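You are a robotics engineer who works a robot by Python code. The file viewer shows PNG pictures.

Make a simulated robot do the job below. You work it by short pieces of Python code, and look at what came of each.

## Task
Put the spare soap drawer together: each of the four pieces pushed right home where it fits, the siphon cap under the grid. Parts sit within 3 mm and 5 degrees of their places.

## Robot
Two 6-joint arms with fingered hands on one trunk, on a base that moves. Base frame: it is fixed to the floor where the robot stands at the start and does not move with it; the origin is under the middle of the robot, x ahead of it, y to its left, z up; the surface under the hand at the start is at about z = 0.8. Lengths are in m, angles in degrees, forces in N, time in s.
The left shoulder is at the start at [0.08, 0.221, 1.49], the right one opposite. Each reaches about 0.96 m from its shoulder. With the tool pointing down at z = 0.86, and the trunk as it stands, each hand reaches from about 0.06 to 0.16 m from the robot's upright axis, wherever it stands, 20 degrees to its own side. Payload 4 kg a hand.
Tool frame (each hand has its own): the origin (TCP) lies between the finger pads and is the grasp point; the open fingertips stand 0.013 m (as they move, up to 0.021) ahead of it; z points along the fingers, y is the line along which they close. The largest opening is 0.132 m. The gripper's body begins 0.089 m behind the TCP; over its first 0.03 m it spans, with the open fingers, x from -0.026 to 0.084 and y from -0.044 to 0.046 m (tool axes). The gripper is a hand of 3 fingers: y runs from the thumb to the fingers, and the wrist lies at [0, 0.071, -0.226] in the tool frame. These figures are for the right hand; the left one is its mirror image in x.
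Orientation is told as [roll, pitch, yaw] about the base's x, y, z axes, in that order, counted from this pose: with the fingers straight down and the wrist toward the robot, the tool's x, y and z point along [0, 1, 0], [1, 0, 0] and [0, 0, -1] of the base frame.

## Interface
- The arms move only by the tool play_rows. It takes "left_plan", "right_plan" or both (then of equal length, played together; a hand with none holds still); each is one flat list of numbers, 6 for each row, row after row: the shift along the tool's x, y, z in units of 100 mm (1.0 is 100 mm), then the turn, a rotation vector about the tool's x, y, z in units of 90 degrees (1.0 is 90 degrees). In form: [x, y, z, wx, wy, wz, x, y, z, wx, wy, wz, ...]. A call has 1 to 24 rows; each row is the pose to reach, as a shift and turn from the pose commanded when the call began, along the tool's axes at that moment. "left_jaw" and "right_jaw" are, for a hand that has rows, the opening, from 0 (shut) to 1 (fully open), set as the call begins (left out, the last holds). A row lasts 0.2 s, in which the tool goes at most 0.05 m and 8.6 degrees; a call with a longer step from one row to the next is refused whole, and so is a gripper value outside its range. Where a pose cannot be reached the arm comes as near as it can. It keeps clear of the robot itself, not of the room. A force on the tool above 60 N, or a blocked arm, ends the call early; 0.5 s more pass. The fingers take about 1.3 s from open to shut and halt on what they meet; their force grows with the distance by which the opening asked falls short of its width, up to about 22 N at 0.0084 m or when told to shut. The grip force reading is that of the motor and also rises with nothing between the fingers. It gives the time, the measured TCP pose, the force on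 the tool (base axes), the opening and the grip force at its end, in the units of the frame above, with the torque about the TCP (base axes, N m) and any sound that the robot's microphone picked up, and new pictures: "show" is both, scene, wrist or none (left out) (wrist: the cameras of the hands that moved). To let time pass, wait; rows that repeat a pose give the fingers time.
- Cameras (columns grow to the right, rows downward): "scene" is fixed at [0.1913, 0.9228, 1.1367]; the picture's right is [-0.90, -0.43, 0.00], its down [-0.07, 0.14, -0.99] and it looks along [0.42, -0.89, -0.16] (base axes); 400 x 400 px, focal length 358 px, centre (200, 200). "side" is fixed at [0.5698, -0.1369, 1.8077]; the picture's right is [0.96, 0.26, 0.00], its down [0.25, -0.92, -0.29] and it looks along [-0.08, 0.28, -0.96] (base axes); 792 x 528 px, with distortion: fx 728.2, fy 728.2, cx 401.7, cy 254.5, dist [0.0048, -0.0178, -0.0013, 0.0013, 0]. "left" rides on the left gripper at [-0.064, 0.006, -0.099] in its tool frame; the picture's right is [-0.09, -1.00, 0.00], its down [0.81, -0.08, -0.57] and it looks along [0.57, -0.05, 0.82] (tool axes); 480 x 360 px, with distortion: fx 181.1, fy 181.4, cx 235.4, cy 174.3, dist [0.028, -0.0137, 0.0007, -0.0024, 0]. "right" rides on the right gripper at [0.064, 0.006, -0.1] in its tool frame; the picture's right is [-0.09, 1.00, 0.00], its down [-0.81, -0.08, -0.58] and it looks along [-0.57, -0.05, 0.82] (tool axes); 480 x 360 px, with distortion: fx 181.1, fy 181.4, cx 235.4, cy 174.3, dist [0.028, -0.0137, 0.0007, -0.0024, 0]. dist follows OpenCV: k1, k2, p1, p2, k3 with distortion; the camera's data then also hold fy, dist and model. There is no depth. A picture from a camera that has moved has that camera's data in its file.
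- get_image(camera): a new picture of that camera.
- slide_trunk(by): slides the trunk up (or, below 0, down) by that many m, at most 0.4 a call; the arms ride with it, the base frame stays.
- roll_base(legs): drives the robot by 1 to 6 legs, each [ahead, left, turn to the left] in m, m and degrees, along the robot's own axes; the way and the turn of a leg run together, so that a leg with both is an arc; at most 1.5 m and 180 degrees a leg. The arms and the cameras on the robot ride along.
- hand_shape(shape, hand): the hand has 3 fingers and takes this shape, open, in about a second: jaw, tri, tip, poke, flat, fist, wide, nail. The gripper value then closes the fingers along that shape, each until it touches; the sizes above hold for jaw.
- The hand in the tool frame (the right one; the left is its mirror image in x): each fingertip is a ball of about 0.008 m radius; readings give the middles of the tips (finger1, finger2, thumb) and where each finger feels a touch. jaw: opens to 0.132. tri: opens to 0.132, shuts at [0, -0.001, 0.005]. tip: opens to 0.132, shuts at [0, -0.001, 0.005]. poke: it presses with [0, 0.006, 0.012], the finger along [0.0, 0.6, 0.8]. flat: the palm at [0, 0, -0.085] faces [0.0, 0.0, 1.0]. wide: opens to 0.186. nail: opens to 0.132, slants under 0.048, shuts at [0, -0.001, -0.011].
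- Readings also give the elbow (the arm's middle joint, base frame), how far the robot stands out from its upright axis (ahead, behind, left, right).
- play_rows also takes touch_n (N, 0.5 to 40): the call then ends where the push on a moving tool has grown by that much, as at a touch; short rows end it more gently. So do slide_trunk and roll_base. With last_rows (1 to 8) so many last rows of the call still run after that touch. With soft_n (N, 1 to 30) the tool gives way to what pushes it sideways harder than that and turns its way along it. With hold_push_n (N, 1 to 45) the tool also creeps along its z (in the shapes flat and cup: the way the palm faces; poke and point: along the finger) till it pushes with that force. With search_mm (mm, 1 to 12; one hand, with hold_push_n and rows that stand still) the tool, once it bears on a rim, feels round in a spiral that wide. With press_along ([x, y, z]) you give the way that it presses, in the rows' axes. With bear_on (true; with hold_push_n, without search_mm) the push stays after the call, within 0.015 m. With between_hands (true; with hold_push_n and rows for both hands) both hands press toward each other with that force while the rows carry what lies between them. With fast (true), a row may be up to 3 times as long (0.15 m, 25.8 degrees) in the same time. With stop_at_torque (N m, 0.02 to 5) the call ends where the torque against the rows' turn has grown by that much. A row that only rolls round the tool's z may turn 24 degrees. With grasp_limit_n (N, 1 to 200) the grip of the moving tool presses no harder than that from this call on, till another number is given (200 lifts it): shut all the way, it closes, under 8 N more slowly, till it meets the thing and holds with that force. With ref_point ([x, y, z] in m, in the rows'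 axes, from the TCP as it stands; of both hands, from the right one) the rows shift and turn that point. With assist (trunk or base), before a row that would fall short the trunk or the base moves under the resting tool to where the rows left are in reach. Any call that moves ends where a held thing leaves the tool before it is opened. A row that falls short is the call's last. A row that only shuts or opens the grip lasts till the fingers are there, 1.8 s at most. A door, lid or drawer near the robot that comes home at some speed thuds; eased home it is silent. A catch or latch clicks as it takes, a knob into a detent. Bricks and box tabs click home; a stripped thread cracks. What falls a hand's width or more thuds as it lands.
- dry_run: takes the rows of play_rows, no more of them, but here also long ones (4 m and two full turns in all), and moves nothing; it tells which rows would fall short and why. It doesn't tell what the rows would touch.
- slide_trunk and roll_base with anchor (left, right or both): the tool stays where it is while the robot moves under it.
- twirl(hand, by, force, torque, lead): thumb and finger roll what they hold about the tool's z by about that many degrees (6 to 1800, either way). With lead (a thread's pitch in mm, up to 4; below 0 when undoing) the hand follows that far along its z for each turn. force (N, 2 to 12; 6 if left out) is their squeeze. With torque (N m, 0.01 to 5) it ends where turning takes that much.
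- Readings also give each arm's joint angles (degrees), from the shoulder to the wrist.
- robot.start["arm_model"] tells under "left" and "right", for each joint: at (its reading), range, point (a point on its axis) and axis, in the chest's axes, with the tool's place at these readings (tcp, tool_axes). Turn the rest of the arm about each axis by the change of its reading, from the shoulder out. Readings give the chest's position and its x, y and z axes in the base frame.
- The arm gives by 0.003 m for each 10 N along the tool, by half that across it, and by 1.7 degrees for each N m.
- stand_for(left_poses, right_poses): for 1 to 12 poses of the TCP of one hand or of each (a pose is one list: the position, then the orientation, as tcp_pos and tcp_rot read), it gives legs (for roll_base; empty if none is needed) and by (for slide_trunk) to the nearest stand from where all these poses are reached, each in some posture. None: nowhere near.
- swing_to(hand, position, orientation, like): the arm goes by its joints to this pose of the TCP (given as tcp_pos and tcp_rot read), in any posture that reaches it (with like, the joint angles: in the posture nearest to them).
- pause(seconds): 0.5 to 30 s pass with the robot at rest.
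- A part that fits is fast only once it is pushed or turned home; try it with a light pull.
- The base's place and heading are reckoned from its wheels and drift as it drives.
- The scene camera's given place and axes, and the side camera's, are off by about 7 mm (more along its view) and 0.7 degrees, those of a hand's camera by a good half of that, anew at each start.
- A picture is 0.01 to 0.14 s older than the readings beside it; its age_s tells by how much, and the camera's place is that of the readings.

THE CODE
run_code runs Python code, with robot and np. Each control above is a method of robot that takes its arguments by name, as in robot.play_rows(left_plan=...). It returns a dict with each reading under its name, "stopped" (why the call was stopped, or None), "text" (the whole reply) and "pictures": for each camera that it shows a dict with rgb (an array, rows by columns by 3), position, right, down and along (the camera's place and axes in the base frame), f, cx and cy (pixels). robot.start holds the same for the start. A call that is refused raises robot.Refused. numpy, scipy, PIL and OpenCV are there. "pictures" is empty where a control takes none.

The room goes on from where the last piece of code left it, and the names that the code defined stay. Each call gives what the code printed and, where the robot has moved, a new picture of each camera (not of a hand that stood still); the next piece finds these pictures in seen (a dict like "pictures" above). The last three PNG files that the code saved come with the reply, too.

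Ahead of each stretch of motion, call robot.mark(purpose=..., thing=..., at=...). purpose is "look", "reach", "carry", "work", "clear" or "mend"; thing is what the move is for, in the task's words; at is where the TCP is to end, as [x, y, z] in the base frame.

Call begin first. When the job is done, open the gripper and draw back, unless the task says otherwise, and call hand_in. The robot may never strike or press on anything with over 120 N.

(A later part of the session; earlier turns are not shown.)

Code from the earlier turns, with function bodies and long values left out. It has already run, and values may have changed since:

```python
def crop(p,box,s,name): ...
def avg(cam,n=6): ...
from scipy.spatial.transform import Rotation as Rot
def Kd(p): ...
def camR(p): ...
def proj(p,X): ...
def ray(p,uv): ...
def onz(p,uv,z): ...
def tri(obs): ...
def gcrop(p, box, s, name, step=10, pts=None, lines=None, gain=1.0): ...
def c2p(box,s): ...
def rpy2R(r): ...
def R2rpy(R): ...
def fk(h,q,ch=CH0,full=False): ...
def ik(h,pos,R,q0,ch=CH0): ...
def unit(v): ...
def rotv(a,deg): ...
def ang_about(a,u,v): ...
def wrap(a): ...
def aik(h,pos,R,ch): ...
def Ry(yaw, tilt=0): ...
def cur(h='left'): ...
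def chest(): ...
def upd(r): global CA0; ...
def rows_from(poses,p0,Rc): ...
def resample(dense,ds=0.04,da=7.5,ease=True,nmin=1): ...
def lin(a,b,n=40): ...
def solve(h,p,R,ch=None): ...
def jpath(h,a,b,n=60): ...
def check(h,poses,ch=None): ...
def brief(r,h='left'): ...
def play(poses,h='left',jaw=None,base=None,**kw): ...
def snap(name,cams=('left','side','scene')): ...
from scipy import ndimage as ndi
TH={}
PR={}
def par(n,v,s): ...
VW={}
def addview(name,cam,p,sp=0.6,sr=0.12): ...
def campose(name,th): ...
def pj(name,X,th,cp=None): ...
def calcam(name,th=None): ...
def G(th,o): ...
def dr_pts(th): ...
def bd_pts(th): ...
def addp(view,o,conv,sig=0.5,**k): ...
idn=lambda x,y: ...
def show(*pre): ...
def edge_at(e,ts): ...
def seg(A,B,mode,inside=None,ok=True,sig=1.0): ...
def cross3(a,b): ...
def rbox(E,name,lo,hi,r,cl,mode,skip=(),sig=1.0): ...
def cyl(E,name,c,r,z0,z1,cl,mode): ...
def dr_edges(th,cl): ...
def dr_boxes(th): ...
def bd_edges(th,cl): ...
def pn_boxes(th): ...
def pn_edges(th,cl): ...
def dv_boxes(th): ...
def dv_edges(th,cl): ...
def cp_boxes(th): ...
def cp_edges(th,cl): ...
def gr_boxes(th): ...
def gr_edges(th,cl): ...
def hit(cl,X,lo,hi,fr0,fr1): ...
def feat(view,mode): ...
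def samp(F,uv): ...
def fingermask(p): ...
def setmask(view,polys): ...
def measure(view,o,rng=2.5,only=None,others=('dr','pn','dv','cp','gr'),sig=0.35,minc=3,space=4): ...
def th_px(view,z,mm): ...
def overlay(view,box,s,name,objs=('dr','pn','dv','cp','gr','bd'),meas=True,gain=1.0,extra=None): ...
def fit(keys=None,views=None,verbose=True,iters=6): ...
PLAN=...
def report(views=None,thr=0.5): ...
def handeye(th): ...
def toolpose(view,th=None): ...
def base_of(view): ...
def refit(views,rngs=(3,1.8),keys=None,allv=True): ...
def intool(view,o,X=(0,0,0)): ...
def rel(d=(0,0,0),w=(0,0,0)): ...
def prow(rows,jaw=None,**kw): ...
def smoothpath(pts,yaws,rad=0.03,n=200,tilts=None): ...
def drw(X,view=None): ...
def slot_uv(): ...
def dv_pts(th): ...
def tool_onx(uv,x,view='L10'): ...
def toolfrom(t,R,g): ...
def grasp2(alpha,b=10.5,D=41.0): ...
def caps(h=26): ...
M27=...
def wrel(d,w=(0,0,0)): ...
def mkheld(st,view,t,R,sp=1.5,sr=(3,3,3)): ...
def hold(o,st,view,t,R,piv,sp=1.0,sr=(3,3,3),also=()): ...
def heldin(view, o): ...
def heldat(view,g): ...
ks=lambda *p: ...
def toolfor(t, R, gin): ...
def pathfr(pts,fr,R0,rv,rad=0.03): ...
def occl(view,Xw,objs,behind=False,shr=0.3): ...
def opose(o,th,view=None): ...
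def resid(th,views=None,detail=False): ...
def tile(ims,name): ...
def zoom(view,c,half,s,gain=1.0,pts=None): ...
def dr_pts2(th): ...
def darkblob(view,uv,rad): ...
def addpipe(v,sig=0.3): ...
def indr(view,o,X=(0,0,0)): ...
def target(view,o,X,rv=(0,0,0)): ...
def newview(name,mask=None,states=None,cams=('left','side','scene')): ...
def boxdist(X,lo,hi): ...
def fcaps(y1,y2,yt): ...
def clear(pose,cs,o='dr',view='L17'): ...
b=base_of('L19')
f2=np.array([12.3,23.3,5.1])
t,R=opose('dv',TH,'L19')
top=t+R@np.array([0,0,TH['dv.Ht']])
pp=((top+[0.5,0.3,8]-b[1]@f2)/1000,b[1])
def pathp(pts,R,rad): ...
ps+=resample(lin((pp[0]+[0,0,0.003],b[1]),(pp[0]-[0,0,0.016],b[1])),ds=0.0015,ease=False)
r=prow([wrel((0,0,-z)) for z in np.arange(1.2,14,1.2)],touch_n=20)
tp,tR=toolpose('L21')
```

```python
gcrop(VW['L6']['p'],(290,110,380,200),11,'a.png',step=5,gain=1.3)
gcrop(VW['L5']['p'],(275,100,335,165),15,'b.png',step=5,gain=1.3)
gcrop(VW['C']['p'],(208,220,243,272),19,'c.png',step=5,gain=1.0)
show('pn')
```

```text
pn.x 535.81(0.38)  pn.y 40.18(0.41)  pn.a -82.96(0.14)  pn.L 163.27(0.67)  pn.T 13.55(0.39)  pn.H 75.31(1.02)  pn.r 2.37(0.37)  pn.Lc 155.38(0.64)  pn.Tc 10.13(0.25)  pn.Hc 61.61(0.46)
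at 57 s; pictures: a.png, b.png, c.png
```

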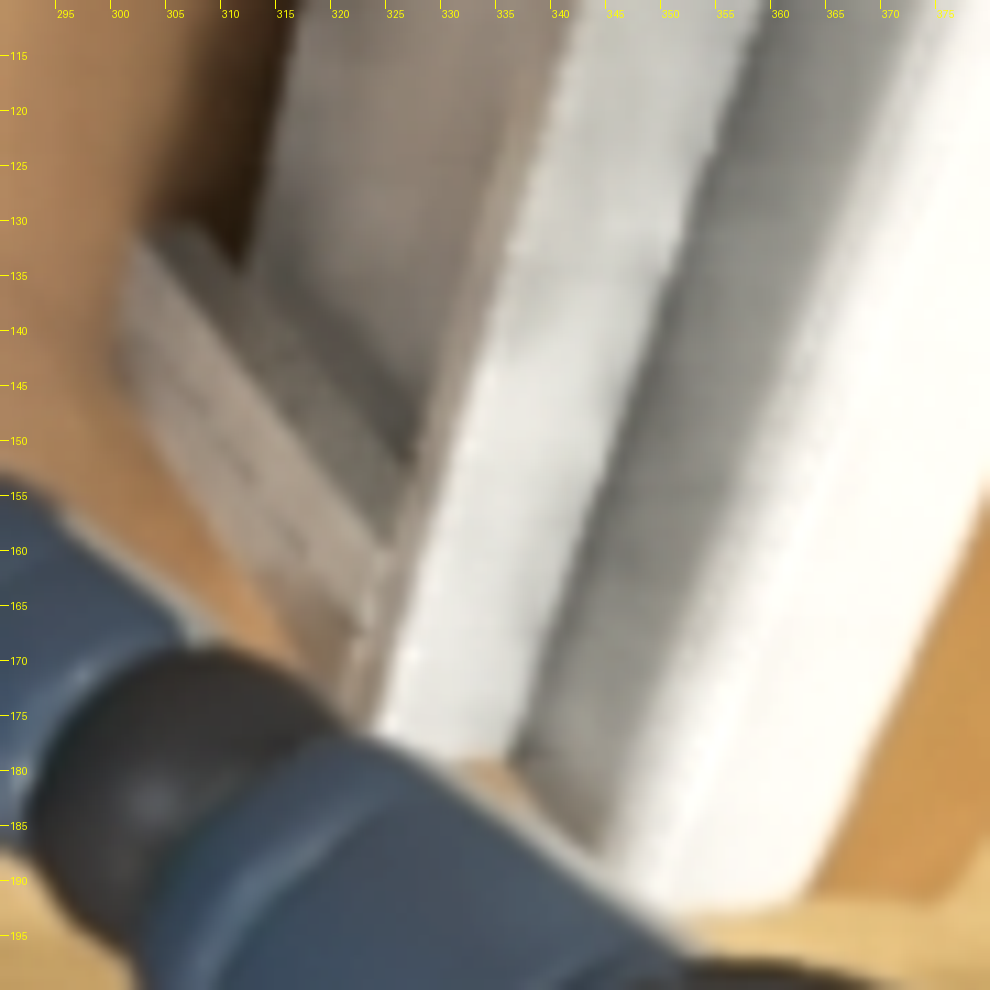

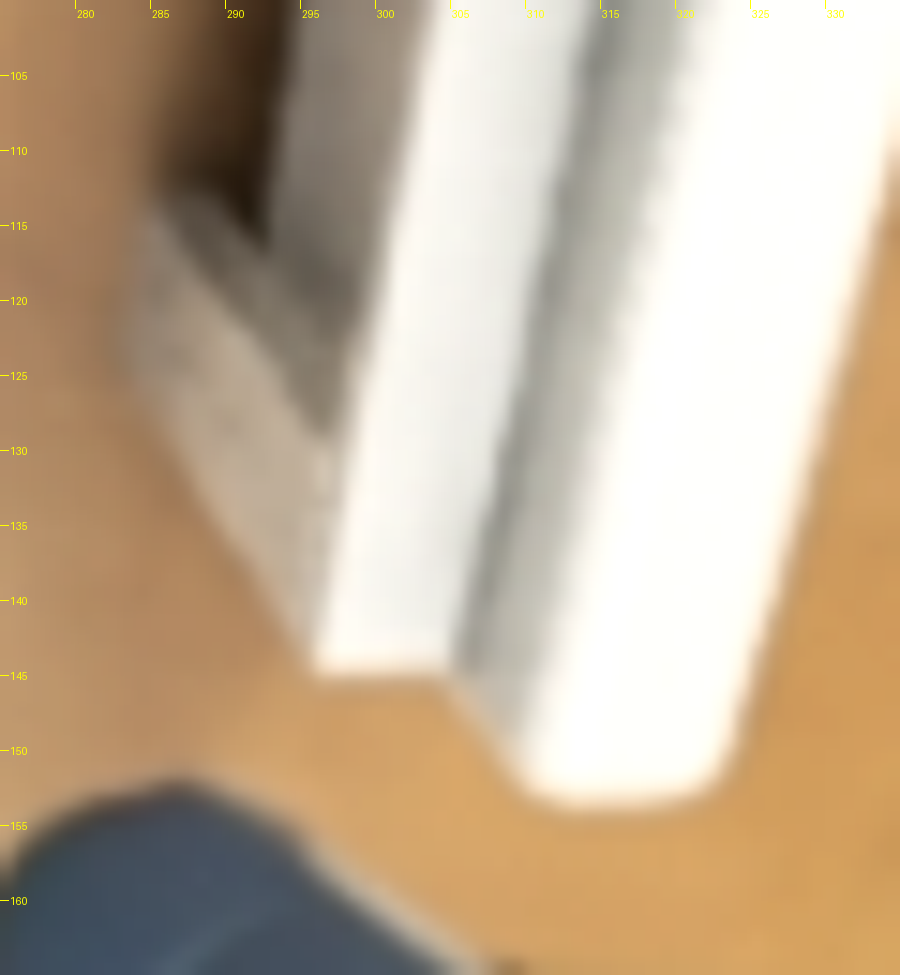

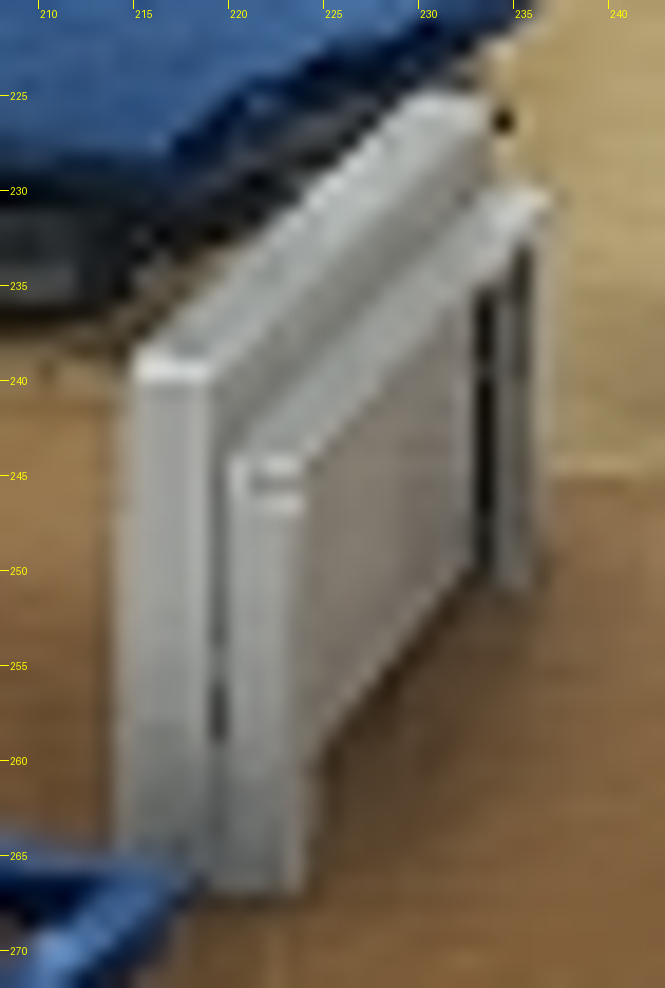

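```python
def inobj(view,o,uv,axis,val):
    c=calcam(view); t,R=opose(o,TH,view); o_=R.T@(c['position']*1000-t); d=R.T@ray(c,uv); return (o_+d*(val-o_[axis])/d[axis]).round(1)
c6=c2p((290,110),11); c5=c2p((275,100),15); yb=-TH['pn.T']/2-TH['pn.Tc']; print(yb,-TH['pn.T']/2)
print('lip back inner',inobj('L6','pn',c6(138,232),2,0),inobj('L5','pn',c5(148,203),2,0))
print('lip front inner',inobj('L6','pn',c6(197,222),2,0),inobj('L5','pn',c5(215,192),2,0))
print('outer',inobj('L6','pn',c6(112,368),2,0),inobj('L5','pn',c5(122,375),2,0))
print('lip back inner edge on back plane',[inobj('L6','pn',c6(*q),1,yb) for q in[(138,232),(250,372),(390,548)]])
for q in [(243,272),(330,375),(413,470)]: print('lip front edge at x=63',inobj('L6','pn',c6(*q),0,63))
print('seam',[inobj('L6','pn',c6(*q),1,yb) for q in[(185,385),(300,550)]])
print('bar under',inobj('L6','pn',c6(455,300),1,yb),'bar top',inobj('L6','pn',c6(492,300),1,yb),inobj('L6','pn',c6(378,730),1,yb))
print('plate bottom',inobj('L6','pn',c6(280,100),1,-TH['pn.T']/2))
cc=c2p((208,220),19)
print('scene',[inobj('C','pn',cc(x,420),0,63) for x in(473,495,530)],[inobj('C','pn',cc(x,700),0,-77.5) for x in(228,302)])
for v in('L8','L9','L4'):
    print(v,pj(v,opose('pn',TH,v)[0]+opose('pn',TH,v)[1]@np.array([63,yb,0]),TH))
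gcrop(VW['L9']['p'],(262,100,312,160),15,'a.png',step=5,gain=1.3)
```

```text
-16.904406162001855 -6.773052985620179
lip back inner [ 63.7 -16.4   0. ] [ 64.1 -16.4   0. ]
lip front inner [ 63.1 -11.3   0. ] [ 63.3 -10.9   0. ]
outer [ 77.2 -16.7   0. ] [ 78.9 -16.7   0. ]
lip back inner edge on back plane [array([ 63.2, -16.9,   1.3]), array([ 63. , -16.9,  30.1]), array([ 62.9, -16.9,  56.9])]
lip front edge at x=63 [ 63.  -11.1  11.4]
lip front edge at x=63 [ 63.  -11.2  31.3]
lip front edge at x=63 [ 63.  -11.1  46.6]
seam [array([ 70. , -16.9,  18.1]), array([ 70.4, -16.9,  44.8])]
bar under [ 45.3 -16.9  56.6] bar top [ 43.5 -16.9  60.7] [ 74.6 -16.9  61.6]
plate bottom [51.7 -6.8  1.6]
scene [array([63. , -8.5, 28.2]), array([ 63. , -11.9,  28.6]), array([ 63. , -17.4,  29.2])] [array([-77.5,  -8.4,  28.2]), array([-77.5, -18.6,  29.5])]
L8 [[269.8682 114.7999]]
L9 [[270.0761 114.3555]]
L4 [[266.1856  89.2042]]
at 57 s; pictures: a.png
```

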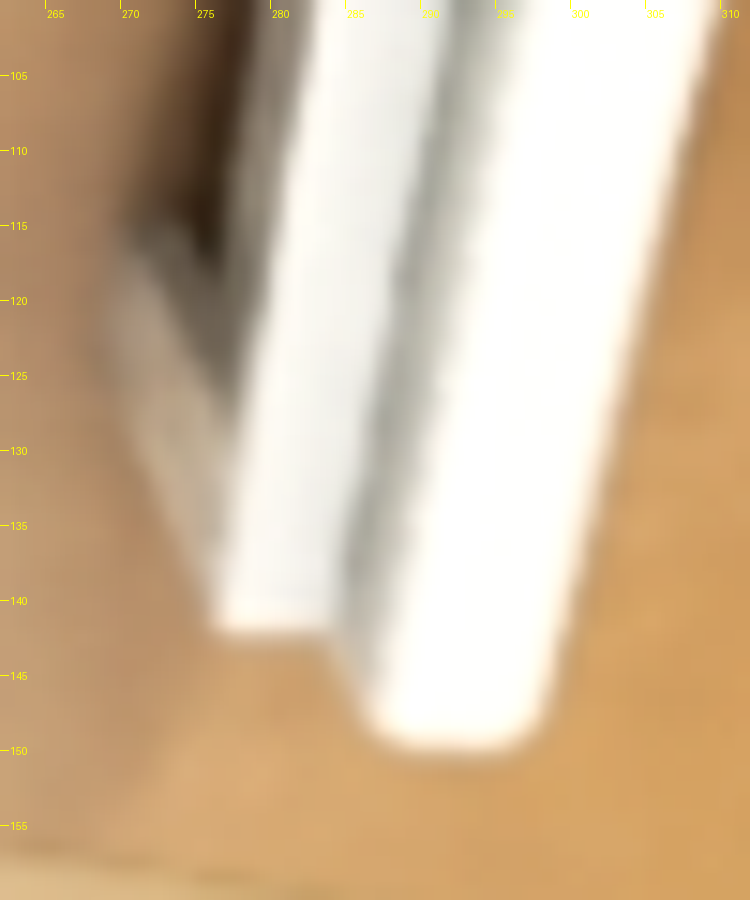

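```python
def Rg(yaw,phi=0): return rpy2R([0,0,yaw])@rotv([1,0,0],phi)
b=base_of('L21'); t,R=opose('pn',TH); pc=(t+R@np.array([0,0,70.0]))
Rp=Rg(TH['pn.a']-90,-3); gp=(pc-Rp@np.array([0,0,4.6]))/1000; print(gp,R2rpy(Rp))
pre=gp+[0,0,0.04]
rv=Rot.from_matrix(Rp@b[1].T).as_rotvec()
ps=resample(pathfr([b[0],b[0]+[-0.005,-0.005,0.035],[0.60,0.085,0.945],pre],[0,0.03,0.85,1],b[1],rv,0.015),ds=0.035,da=7)
for p,R_ in ps:
    q,mg,sl=solve('left',p,R_); print(p.round(3),round(mg),q.round(0))
t_=robot.dry_run(left_plan=rows_from(ps,*b))['text']; print(t_)
if 'every row' in t_:
    robot.mark(purpose="reach",thing="front panel",at=[float(x) for x in gp])
    play(ps,base=b); newview('22',M27); overlay('L22',(130,0,370,230),4.5,'a.png',objs=('pn','cp','bd')); overlay('S_22',(540,190,690,350),6,'b.png',objs=())
```

```text
[0.536  0.0402 0.8848] [   0.       -3.     -172.9602]
[0.77  0.209 0.922] 10 [ -13.   29.    0.   68.  -69.  -62. -162.]
[0.752 0.195 0.941] 3 [ -13.   27.    0.   78.  -61.  -66. -169.]
[0.728 0.178 0.941] 0 [ -14.   24.    0.   86.  -53.  -71. -172.]
[0.703 0.16  0.942] -2 [ -14.   22.    0.   94.  -46.  -76. -174.]
[0.679 0.142 0.943] -3 [ -14.   20.    0.  100.  -39.  -81. -175.]
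[0.655 0.125 0.943] -2 [ -14.   18.    0.  106.  -33.  -85. -174.]
[0.63  0.107 0.944] -1 [ -14.   16.    0.  111.  -27.  -90. -173.]
[0.606 0.089 0.945] 1 [ -13.   14.    0.  116.  -21.  -93. -171.]
[0.578 0.069 0.938] 5 [ -14.   10.    0.  120.  -18.  -95. -167.]
[0.55  0.05  0.929] 8 [ -16.    7.    0.  124.  -15.  -96. -164.]
[0.536 0.04  0.925] 10 [ -17.    5.    0.  126.  -14.  -96. -162.]
left hand would fall short: row 4, 5, 6 (row 4: joint 6 at its end (1 is at the shoulder); short by 0.01 m and 3.0 degrees; another posture of the arm reaches the last pose; with assist the robot looks for a place from which the rows are in reach)
left fingertips at the last pose, as now bent (base frame): [[0.507, 0.049, 0.919], [0.508, 0.025, 0.918], [0.557, 0.043, 0.917]]
at 57 s; pictures: scene, side
```

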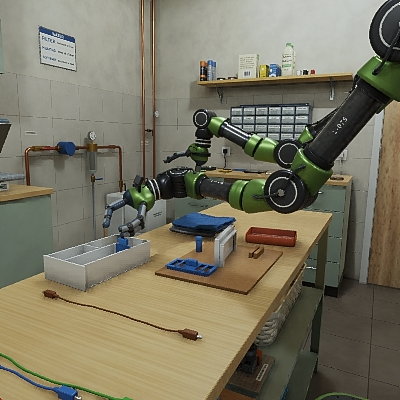

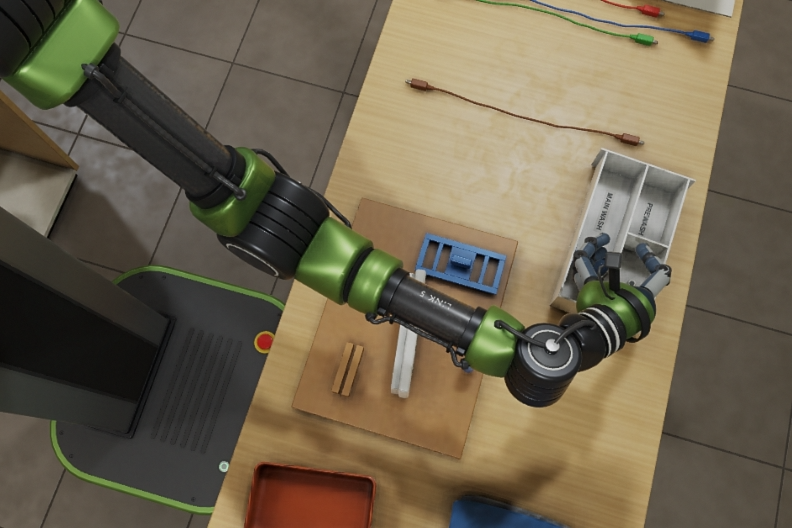

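```python
def blend(dense,k=6):
    Pp=np.array([d[0] for d in dense]); R0=dense[len(dense)//2][1]; Z=np.c_[Pp,[Rot.from_matrix(R0.T@d[1]).as_rotvec() for d in dense]]
    ext=np.r_[2*Z[0]-Z[k:0:-1],Z,2*Z[-1]-Z[-2:-k-2:-1]]; Z=ndi.uniform_filter1d(ext,2*k+1,axis=0)[k:-k]
    return [(z[:3],R0@Rot.from_rotvec(z[3:]).as_matrix()) for z in Z]
def jpath(h,a,b,n=60):
    qa=solve(h,*a)[0]; qb=solve(h,*b)[0]
    return [fk(h,qa+(qb-qa)*t,chest()) for t in np.linspace(0,1,n)]
up=(b[0]+[0,-0.003,0.025],b[1]); pre_=(gp+[0,0,0.042],Rp)
ps=resample(blend(lin(b,up,10)+jpath('left',up,pre_)[1:],4),ds=0.035,da=7)
for p,R_ in ps:
    q,mg,sl=solve('left',p,R_); print(p.round(3),round(mg),q.round(0),clear((p,R_),fcaps(24,24,25),'pn','L21').min(),clear((p,R_),fcaps(24,24,25),'dv','L21').min())
t_=robot.dry_run(left_plan=rows_from(ps,*b))['text']; print(t_)
if 'every row' in t_ and min(clear(x,fcaps(24,24,25),'pn','L21').min() for x in ps)>12:
    robot.mark(purpose="reach",thing="front panel",at=[float(x) for x in gp])
    play(ps,base=b); newview('22',M27); overlay('L22',(130,0,370,230),4.5,'a.png',objs=('pn','cp','bd')); overlay('S_22',(540,190,690,350),6,'b.png',objs=())
```

```text
[0.772 0.209 0.922] 11 [ -13.   30.    0.   67.  -70.  -62. -161.] 186.4 16.4
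[0.752 0.197 0.92 ] 9 [ -13.   27.    0.   74.  -64.  -66. -163.] 167.2 18.2
[0.731 0.183 0.912] 9 [ -14.   24.    0.   80.  -58.  -69. -163.] 145.7 29.8
[0.708 0.166 0.905] 9 [ -14.   22.    0.   86.  -52.  -73. -163.] 123.2 32.0
[0.685 0.147 0.901] 9 [ -15.   19.    0.   93.  -46.  -77. -163.] 100.5 50.4
[0.66  0.126 0.899] 10 [ -15.   16.    0.   99.  -39.  -80. -162.] 77.6 79.5
[0.633 0.104 0.901] 10 [ -15.   13.    0.  106.  -33.  -84. -162.] 52.7 110.1
[0.606 0.084 0.906] 10 [ -16.   11.    0.  112.  -28.  -88. -162.] 32.5 141.9
[0.579 0.065 0.913] 10 [ -16.    8.    0.  118.  -22.  -91. -162.] 16.9 174.1
[0.55  0.048 0.922] 10 [ -17.    6.    0.  123.  -17.  -94. -162.] 22.3 204.2
[0.536 0.04  0.927] 10 [ -17.    5.    0.  126.  -14.  -96. -162.] 31.3 219.5
every row is in reach
left fingertips at the last pose, as now bent (base frame): [[0.507, 0.049, 0.921], [0.508, 0.025, 0.92], [0.557, 0.043, 0.919]]
t 59.3 pos [0.5314, 0.0394, 0.9239] rot [0.9, -2.8, -172.8] F [0.2, 0.1, 1.0] M [0.05, 0.03, -0.01] gap 0.0326 grip 0.0 
 q [-17.2, 3.6, 0.0, 127.3, -13.8, -95.7, -161.1] chest [0.0637, -0.0852, 1.3308] stopped None
  > left_fingertips: [[-0.0116, 0.0241, 0.0051], [0.0121, 0.0238, 0.0044], [0.0001, -0.0254, 0.0035]]
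  > left joints allow a turn about the tool's z of: [10.0, -50.0]
  > stops so far: 1
at 59 s; pictures: scene, left, side, a.png, b.png
```

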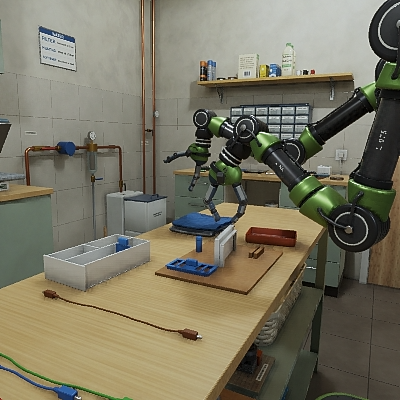

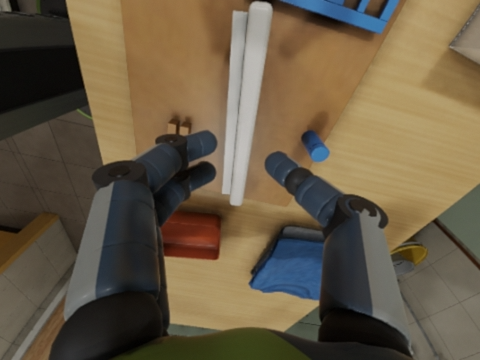

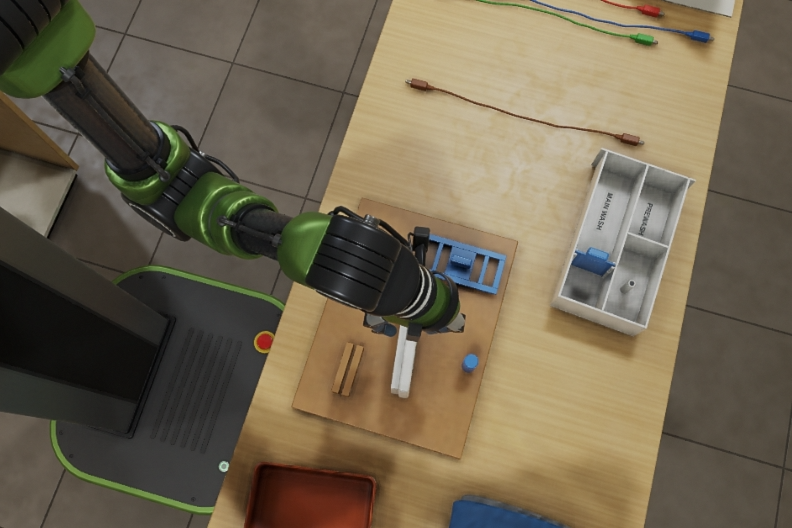

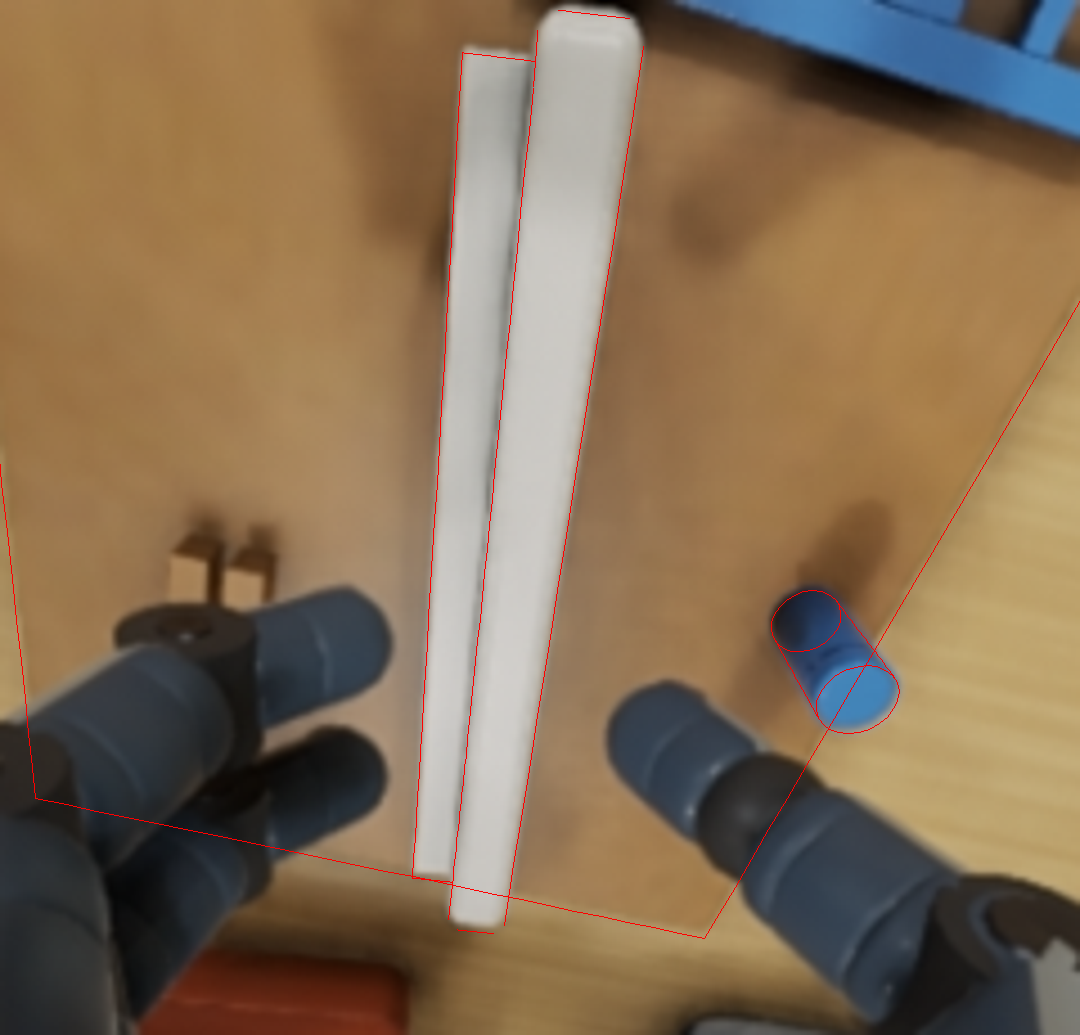

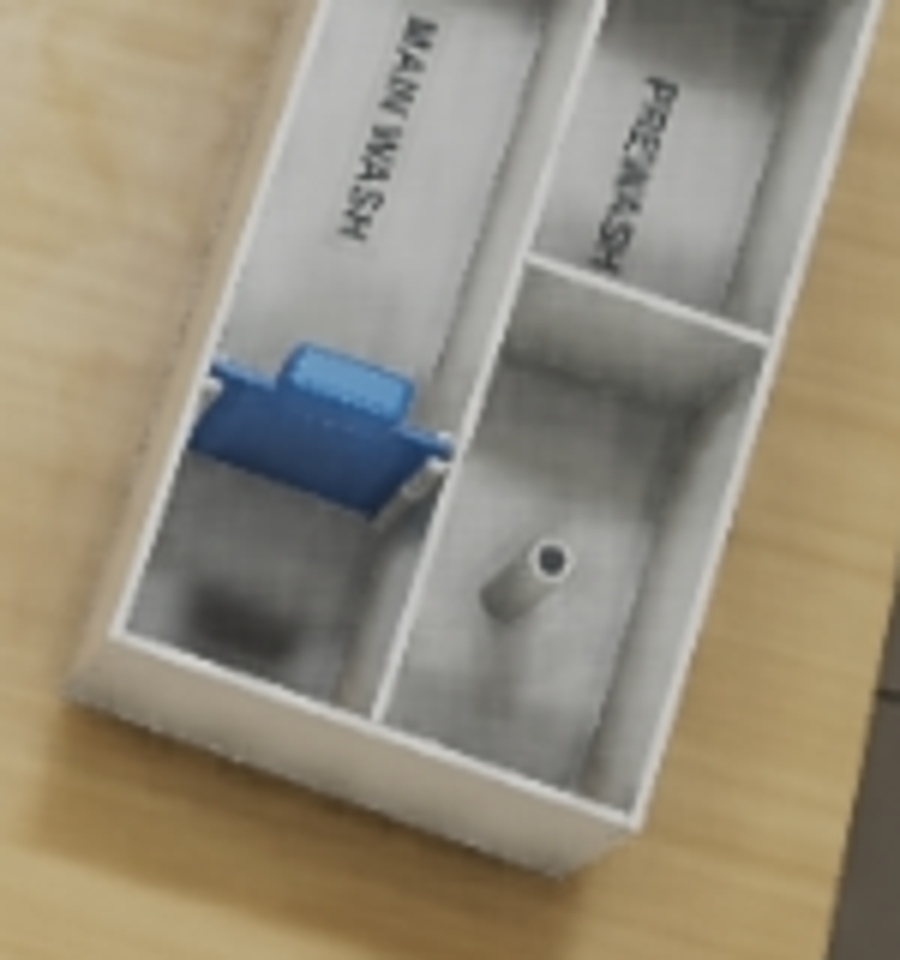

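```python
PLAN['L22']=['pn','cp','bd','gr']; PLAN['S_22']=['dv']; PLAN['C_22']=['dv']
refit([v for v in PLAN if 'pn' in PLAN[v]]+['S_22','C_22'],(2.5,1.5)); show('z0','bd.T','pn','L22'); print(indr('S_22','dv'))
b=base_of('L22'); t,R=opose('pn',TH); pc=(t+R@np.array([0,0,TH['pn.Hc']+8.3]))
Rp=Rg(TH['pn.a']-90,-3); gp=(pc-Rp@np.array([0,-0.3,4.6]))/1000; print(b[0],gp)
mid=(gp+[0,0,0.02],Rp)
ps=resample(lin(b,mid,10)+lin(mid,(gp,Rp),10)[1:],ds=0.01)
play(ps,base=b); newview('23',M27); PLAN['L23']=['pn','cp','bd']; refit(['L23'],(2.5,1.5),ks('L23.'),False)
print(intool('L23','pn',(0,0,TH['pn.H'])),intool('L23','pn',(0,-12,TH['pn.Hc']))[0])
overlay('L23',(130,0,370,260),4,'a.png',objs=('pn','cp','bd'))
```

```text
rms 0.51 n 4092 it 1
rms 0.43 n 3995 it 1
z0 803.26(1.04)  bd.T 6.33(0.75)  pn.x 535.90(0.35)  pn.y 40.34(0.36)  pn.a -83.02(0.10)  pn.L 164.15(0.54)  pn.T 13.52(0.26)  pn.H 74.99(0.49)  pn.r 2.48(0.32)  pn.Lc 155.69(0.42)  pn.Tc 10.13(0.17)  pn.Hc 61.65(0.39)  L22.p0 -0.10(0.34)  L22.r0 -0.05(0.08)  L22.p1 1.18(0.41)  L22.r1 -0.01(0.07)  L22.p2 -0.99(0.36)  L22.r2 -0.01(0.07)
(array([-32.9279, -46.6506,   0.4919]), array([-0.1262,  1.6155,  0.0767]))
[0.5339 0.0384 0.9246] [0.5358 0.0403 0.8841]
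t 60.9 pos [0.5335, 0.0417, 0.8846] rot [-0.1, -2.9, -172.7] F [0.6, -0.2, -0.2] M [0.01, 0.01, 0.03] gap 0.0326 grip 0.1 
 q [-17.3, 0.7, 0.0, 123.1, -14.6, -89.2, -159.9] chest [0.0637, -0.0852, 1.3308] stopped None
  > left_fingertips: [[-0.0116, 0.0241, 0.0051], [0.0121, 0.0238, 0.0044], [0.0001, -0.0254, 0.0035]]
  > left joints allow a turn about the tool's z of: [10.0, -50.0]
  > stops so far: 1
rms 0.62 n 129 it 1
rms 0.39 n 128 it 0
(array([ 0.5172, -0.1956,  0.7807]), array([[ 1.    ,  0.0048, -0.0009],
       [ 0.0049, -0.9986,  0.0535],
       [-0.0006, -0.0535, -0.9986]])) [ 0.4711 11.0735 14.7458]
at 61 s; pictures: scene, left, side, a.png
```

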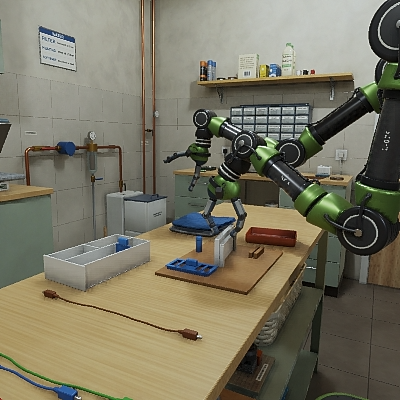

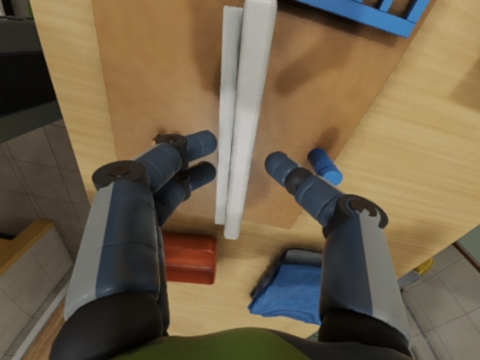

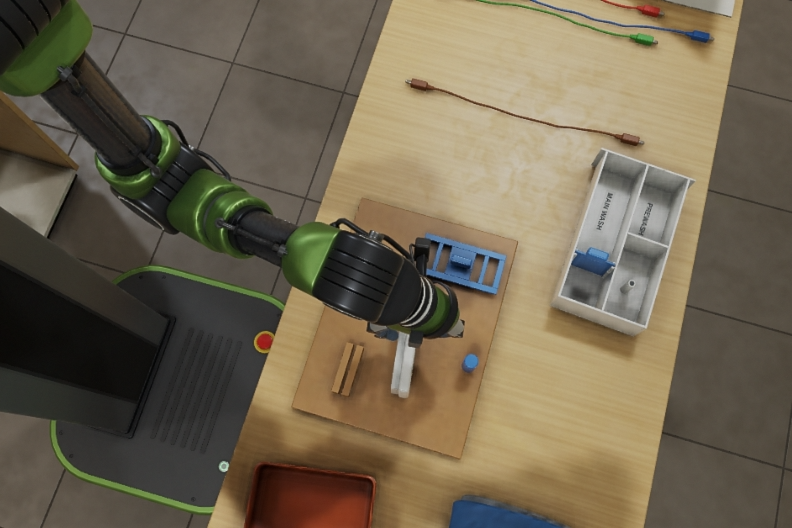

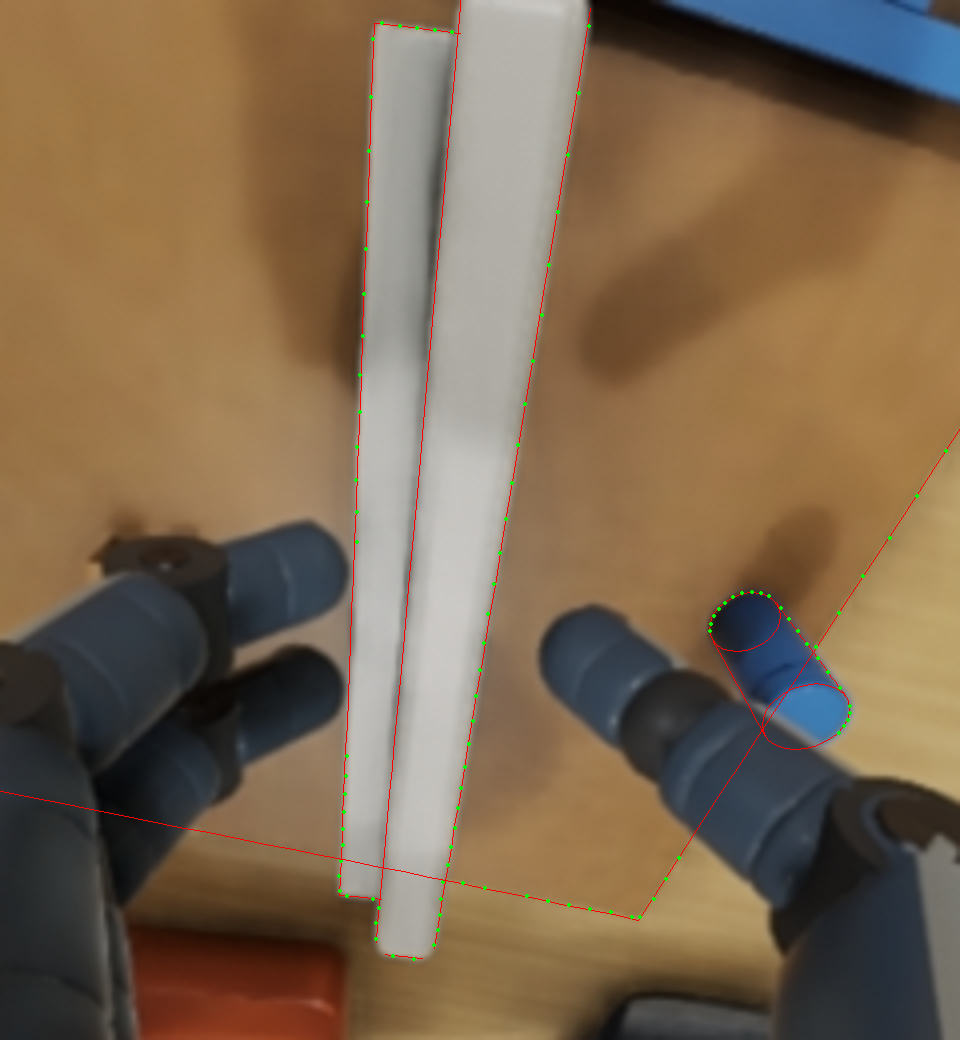

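```python
r=prow([wrel((0,-0.3,-1.6))]*6,jaw=0,grasp_limit_n=7.8)
M13=[[(143,132),(212,125),(229,135),(229,185),(175,225),(160,250),(175,360),(45,360),(78,170)],[(250,155),(270,146),(345,190),(398,208),(420,360),(310,360),(315,230),(252,180)]]
newview('24',M13); PLAN['L24']=['cp','bd']; refit(['L24'],(2.5,1.5),ks('L24.'),False)
print(intool('L24','pn',(0,0,TH['pn.H'])),intool('L24','pn',(0,-12,TH['pn.Hc']))[0])
overlay('L24',(130,0,370,260),4,'a.png',objs=('pn','cp','bd'))
```

```text
t 62.6 pos [0.5347, 0.0401, 0.883] rot [-0.1, -3.1, -172.7] F [-0.2, -1.0, 1.2] M [-0.03, 0.03, 0.0] gap 0.0145 grip 7.3 
 q [-17.3, 0.7, 0.0, 122.8, -14.5, -89.0, -159.8] chest [0.0635, -0.0853, 1.3309] stopped None
  > left_mean force: [-0.61, 0.01, 1.58]
  > left_fingertips: [[-0.0117, 0.0165, 0.0049], [0.0114, 0.0174, 0.0062], [-0.0005, -0.0141, 0.0043]]
  > left_touch: [[-0.0117, 0.016, 0.0136], [0.0104, 0.016, 0.0143], [0.0002, -0.007, 0.004]]
  > left joints allow a turn about the tool's z of: [10.0, -60.0]
  > stops so far: 1
rms 0.33 n 68 it 1
rms 0.31 n 68 it 0
(array([ 0.3735, -0.6838, -0.4533]), array([[ 1.    ,  0.0033,  0.0001],
       [ 0.0033, -0.9986,  0.0534],
       [ 0.0003, -0.0534, -0.9986]])) [ 0.3322 10.5867 13.5107]
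at 63 s; pictures: scene, left, side, a.png
```

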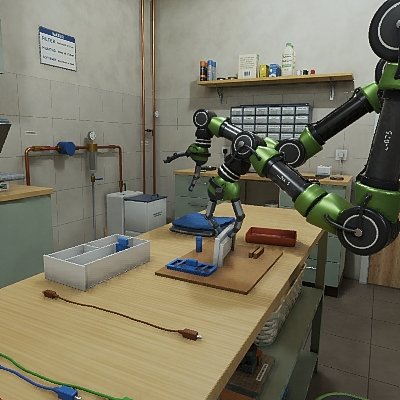

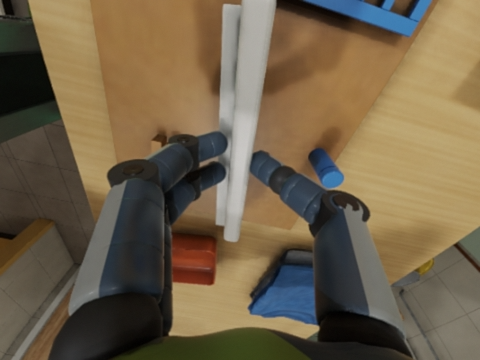

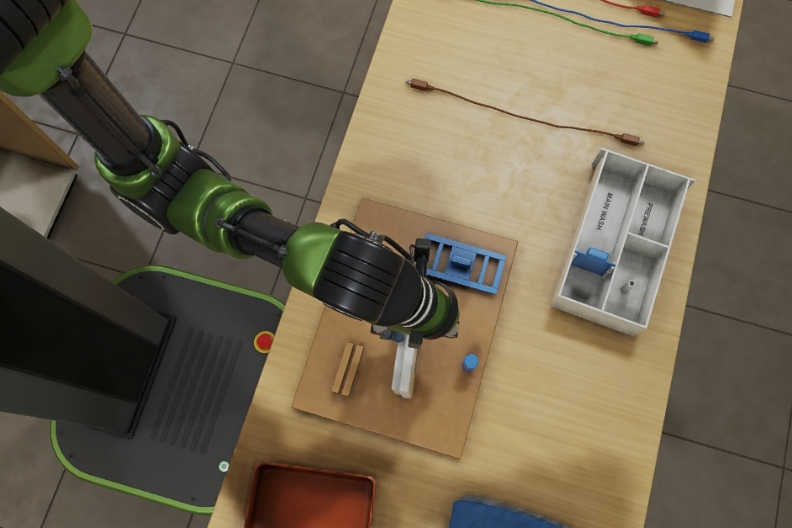

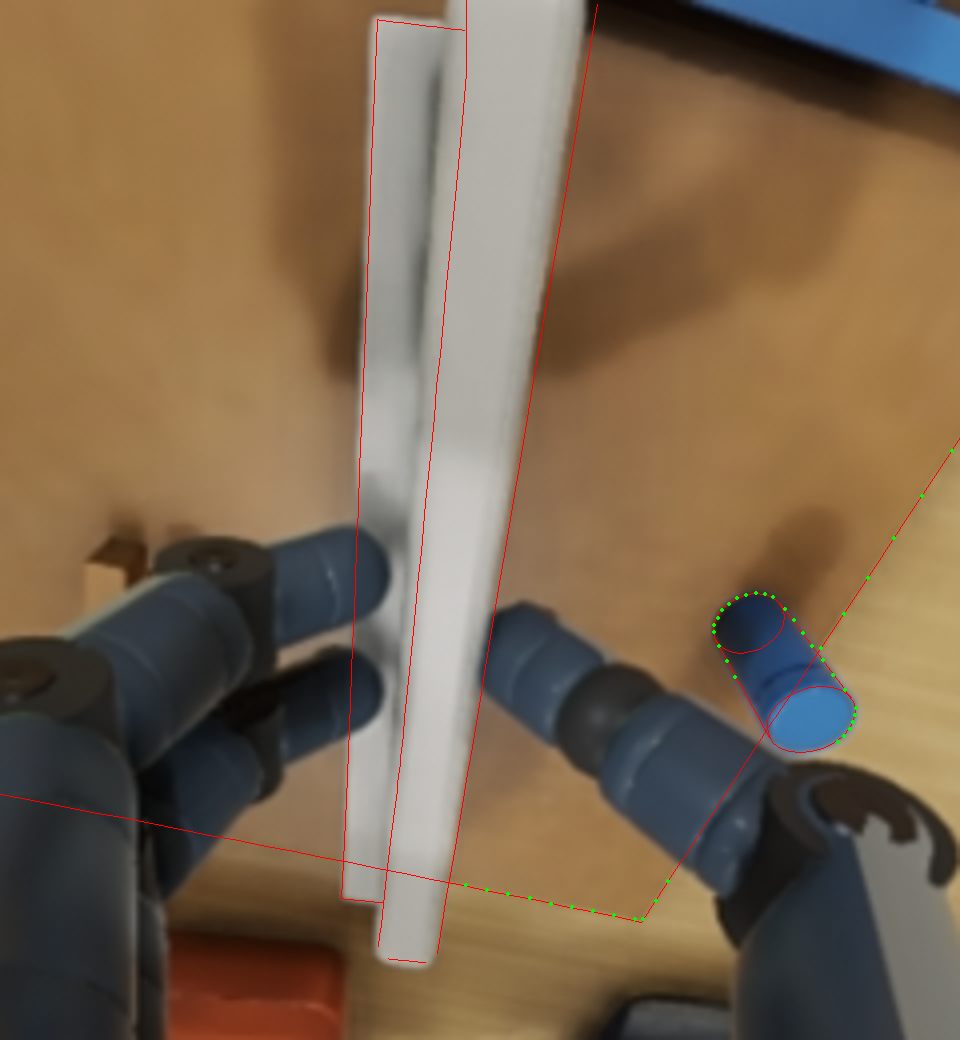

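```python
b=base_of('L24'); t,R=opose('pn',TH); yc=-TH['pn.Tc']/2; pc=(t+R@np.array([0,yc,59.0]))
Rp=Rg(TH['pn.a']-90,-2); gp=(pc-Rp@np.array([0,-0.3,4.5]))/1000; print(b[0],gp)
a1=(b[0]+[0,0,0.0007],b[1]); a2=(np.r_[gp[:2],b[0][2]],Rp)
ps=[a1,a1,a2]+resample(lin(a2,(gp,Rp)),ds=0.004,ease=False)
robot.mark(purpose="mend",thing="front panel, grip across plate and bar",at=[float(x) for x in gp])
play(ps,base=b,jaw=0.28)
for k in 'xya': par('pn1.'+k,TH['pn.'+k],2)
STATE={'dv':'dv2','pn':'pn1'}
newview('25',M27); PLAN['L25']=['pn','cp','bd']; PLAN['S_25']=['pn']; setmask('S_25',[[(300,200),(480,200),(480,345),(300,345)]]); refit(['L25','S_25'],(2.5,1.5),ks('L25.','pn1.'),False); show('pn1','pn.x','pn.y','pn.a')
print(intool('L25','pn',(0,yc,59)))
overlay('L25',(130,0,370,280),4,'a.png',objs=('pn','cp','bd'))
```

```text
[0.5351 0.0406 0.8842] [0.5307 0.0397 0.8731]
t 65.0 pos [0.5314, 0.0417, 0.873] rot [-0.1, -1.9, -173.2] F [-0.9, -0.7, 0.2] M [0.0, -0.03, 0.02] gap 0.0374 grip 0.0 
 q [-17.7, -1.5, 0.0, 122.9, -14.8, -85.9, -159.3] chest [0.0636, -0.0852, 1.3308] stopped None
  > left_fingertips: [[-0.0117, 0.0268, 0.0055], [0.0121, 0.0271, 0.005], [0.0003, -0.0279, 0.0041]]
  > left joints allow a turn about the tool's z of: [10.0, -60.0]
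  > stops so far: 1
rms 0.65 n 76 it 1
rms 0.73 n 74 it 1
pn.x 535.90(0.35)  pn.y 40.34(0.36)  pn.a -83.02(0.10)  pn1.x 536.11(0.66)  pn1.y 39.90(0.61)  pn1.a -83.63(0.74)
(array([1.4496, 0.012 , 4.8503]), array([[ 1.    ,  0.0061,  0.0016],
       [ 0.006 , -0.9995,  0.0325],
       [ 0.0018, -0.0324, -0.9995]]))
at 65 s; pictures: scene, left, side, a.png
```

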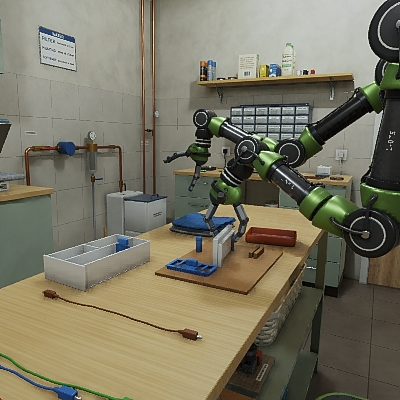

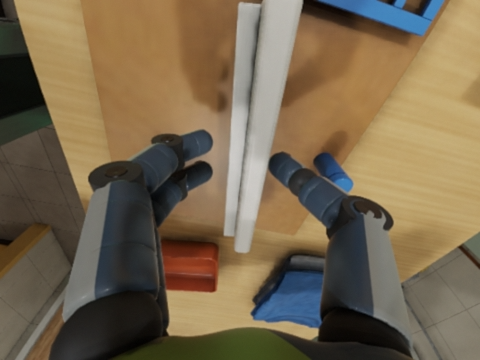

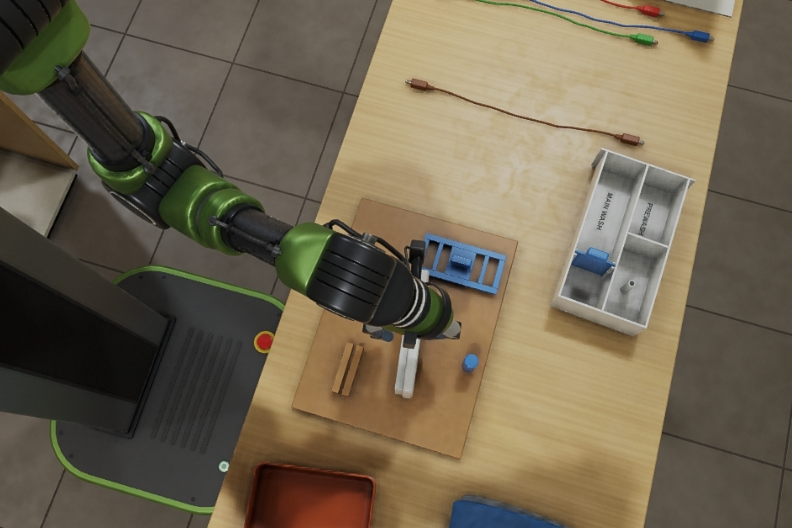

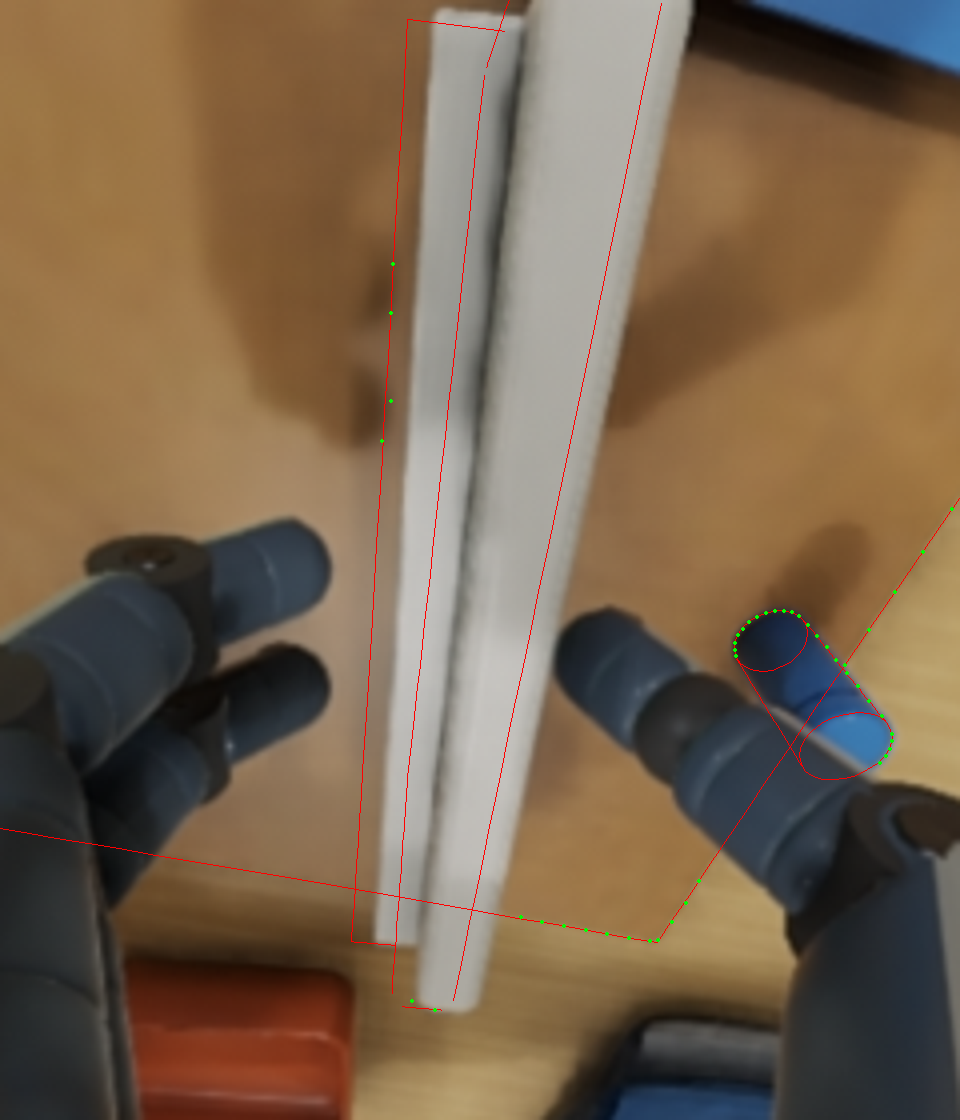

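```python
TH['pn1.x']=540; TH['pn1.y']=40.5; TH['pn1.a']=-83; PR['pn1.x']=(540,5); par('pn1.tx',0,3); par('pn1.ty',0,0.05)
PLAN['C_25']=['pn']; setmask('C_25',[[(195,180),(260,180),(260,238),(238,243),(222,236),(195,243)]])
refit(['L25','S_25','C_25'],(3,2,1.5),ks('L25.','pn1.'),False); show('pn1','pn.x','pn.y','pn.a')
print(intool('L25','pn',(0,yc,59)))
overlay('L25',(130,0,370,280),4,'a.png',objs=('pn','cp','bd')); overlay('C_25',(195,210,255,280),14,'b.png',objs=('pn',)); overlay('S_25',(380,330,440,410),12,'c.png',objs=('pn',))
```

```text
rms 0.52 n 172 it 1
rms 0.54 n 171 it 0
rms 0.38 n 170 it 0
pn.x 535.90(0.35)  pn.y 40.34(0.36)  pn.a -83.02(0.10)  pn1.x 540.87(0.26)  pn1.y 41.14(0.23)  pn1.a -82.57(0.11)  pn1.tx 0.55(0.27)  pn1.ty -0.00(0.05)
(array([ 0.84  , -4.1645,  4.5649]), array([[ 0.9999, -0.0121,  0.0016],
       [-0.0122, -0.999 ,  0.0424],
       [ 0.001 , -0.0424, -0.9991]]))
at 65 s; pictures: a.png, b.png, c.png
```

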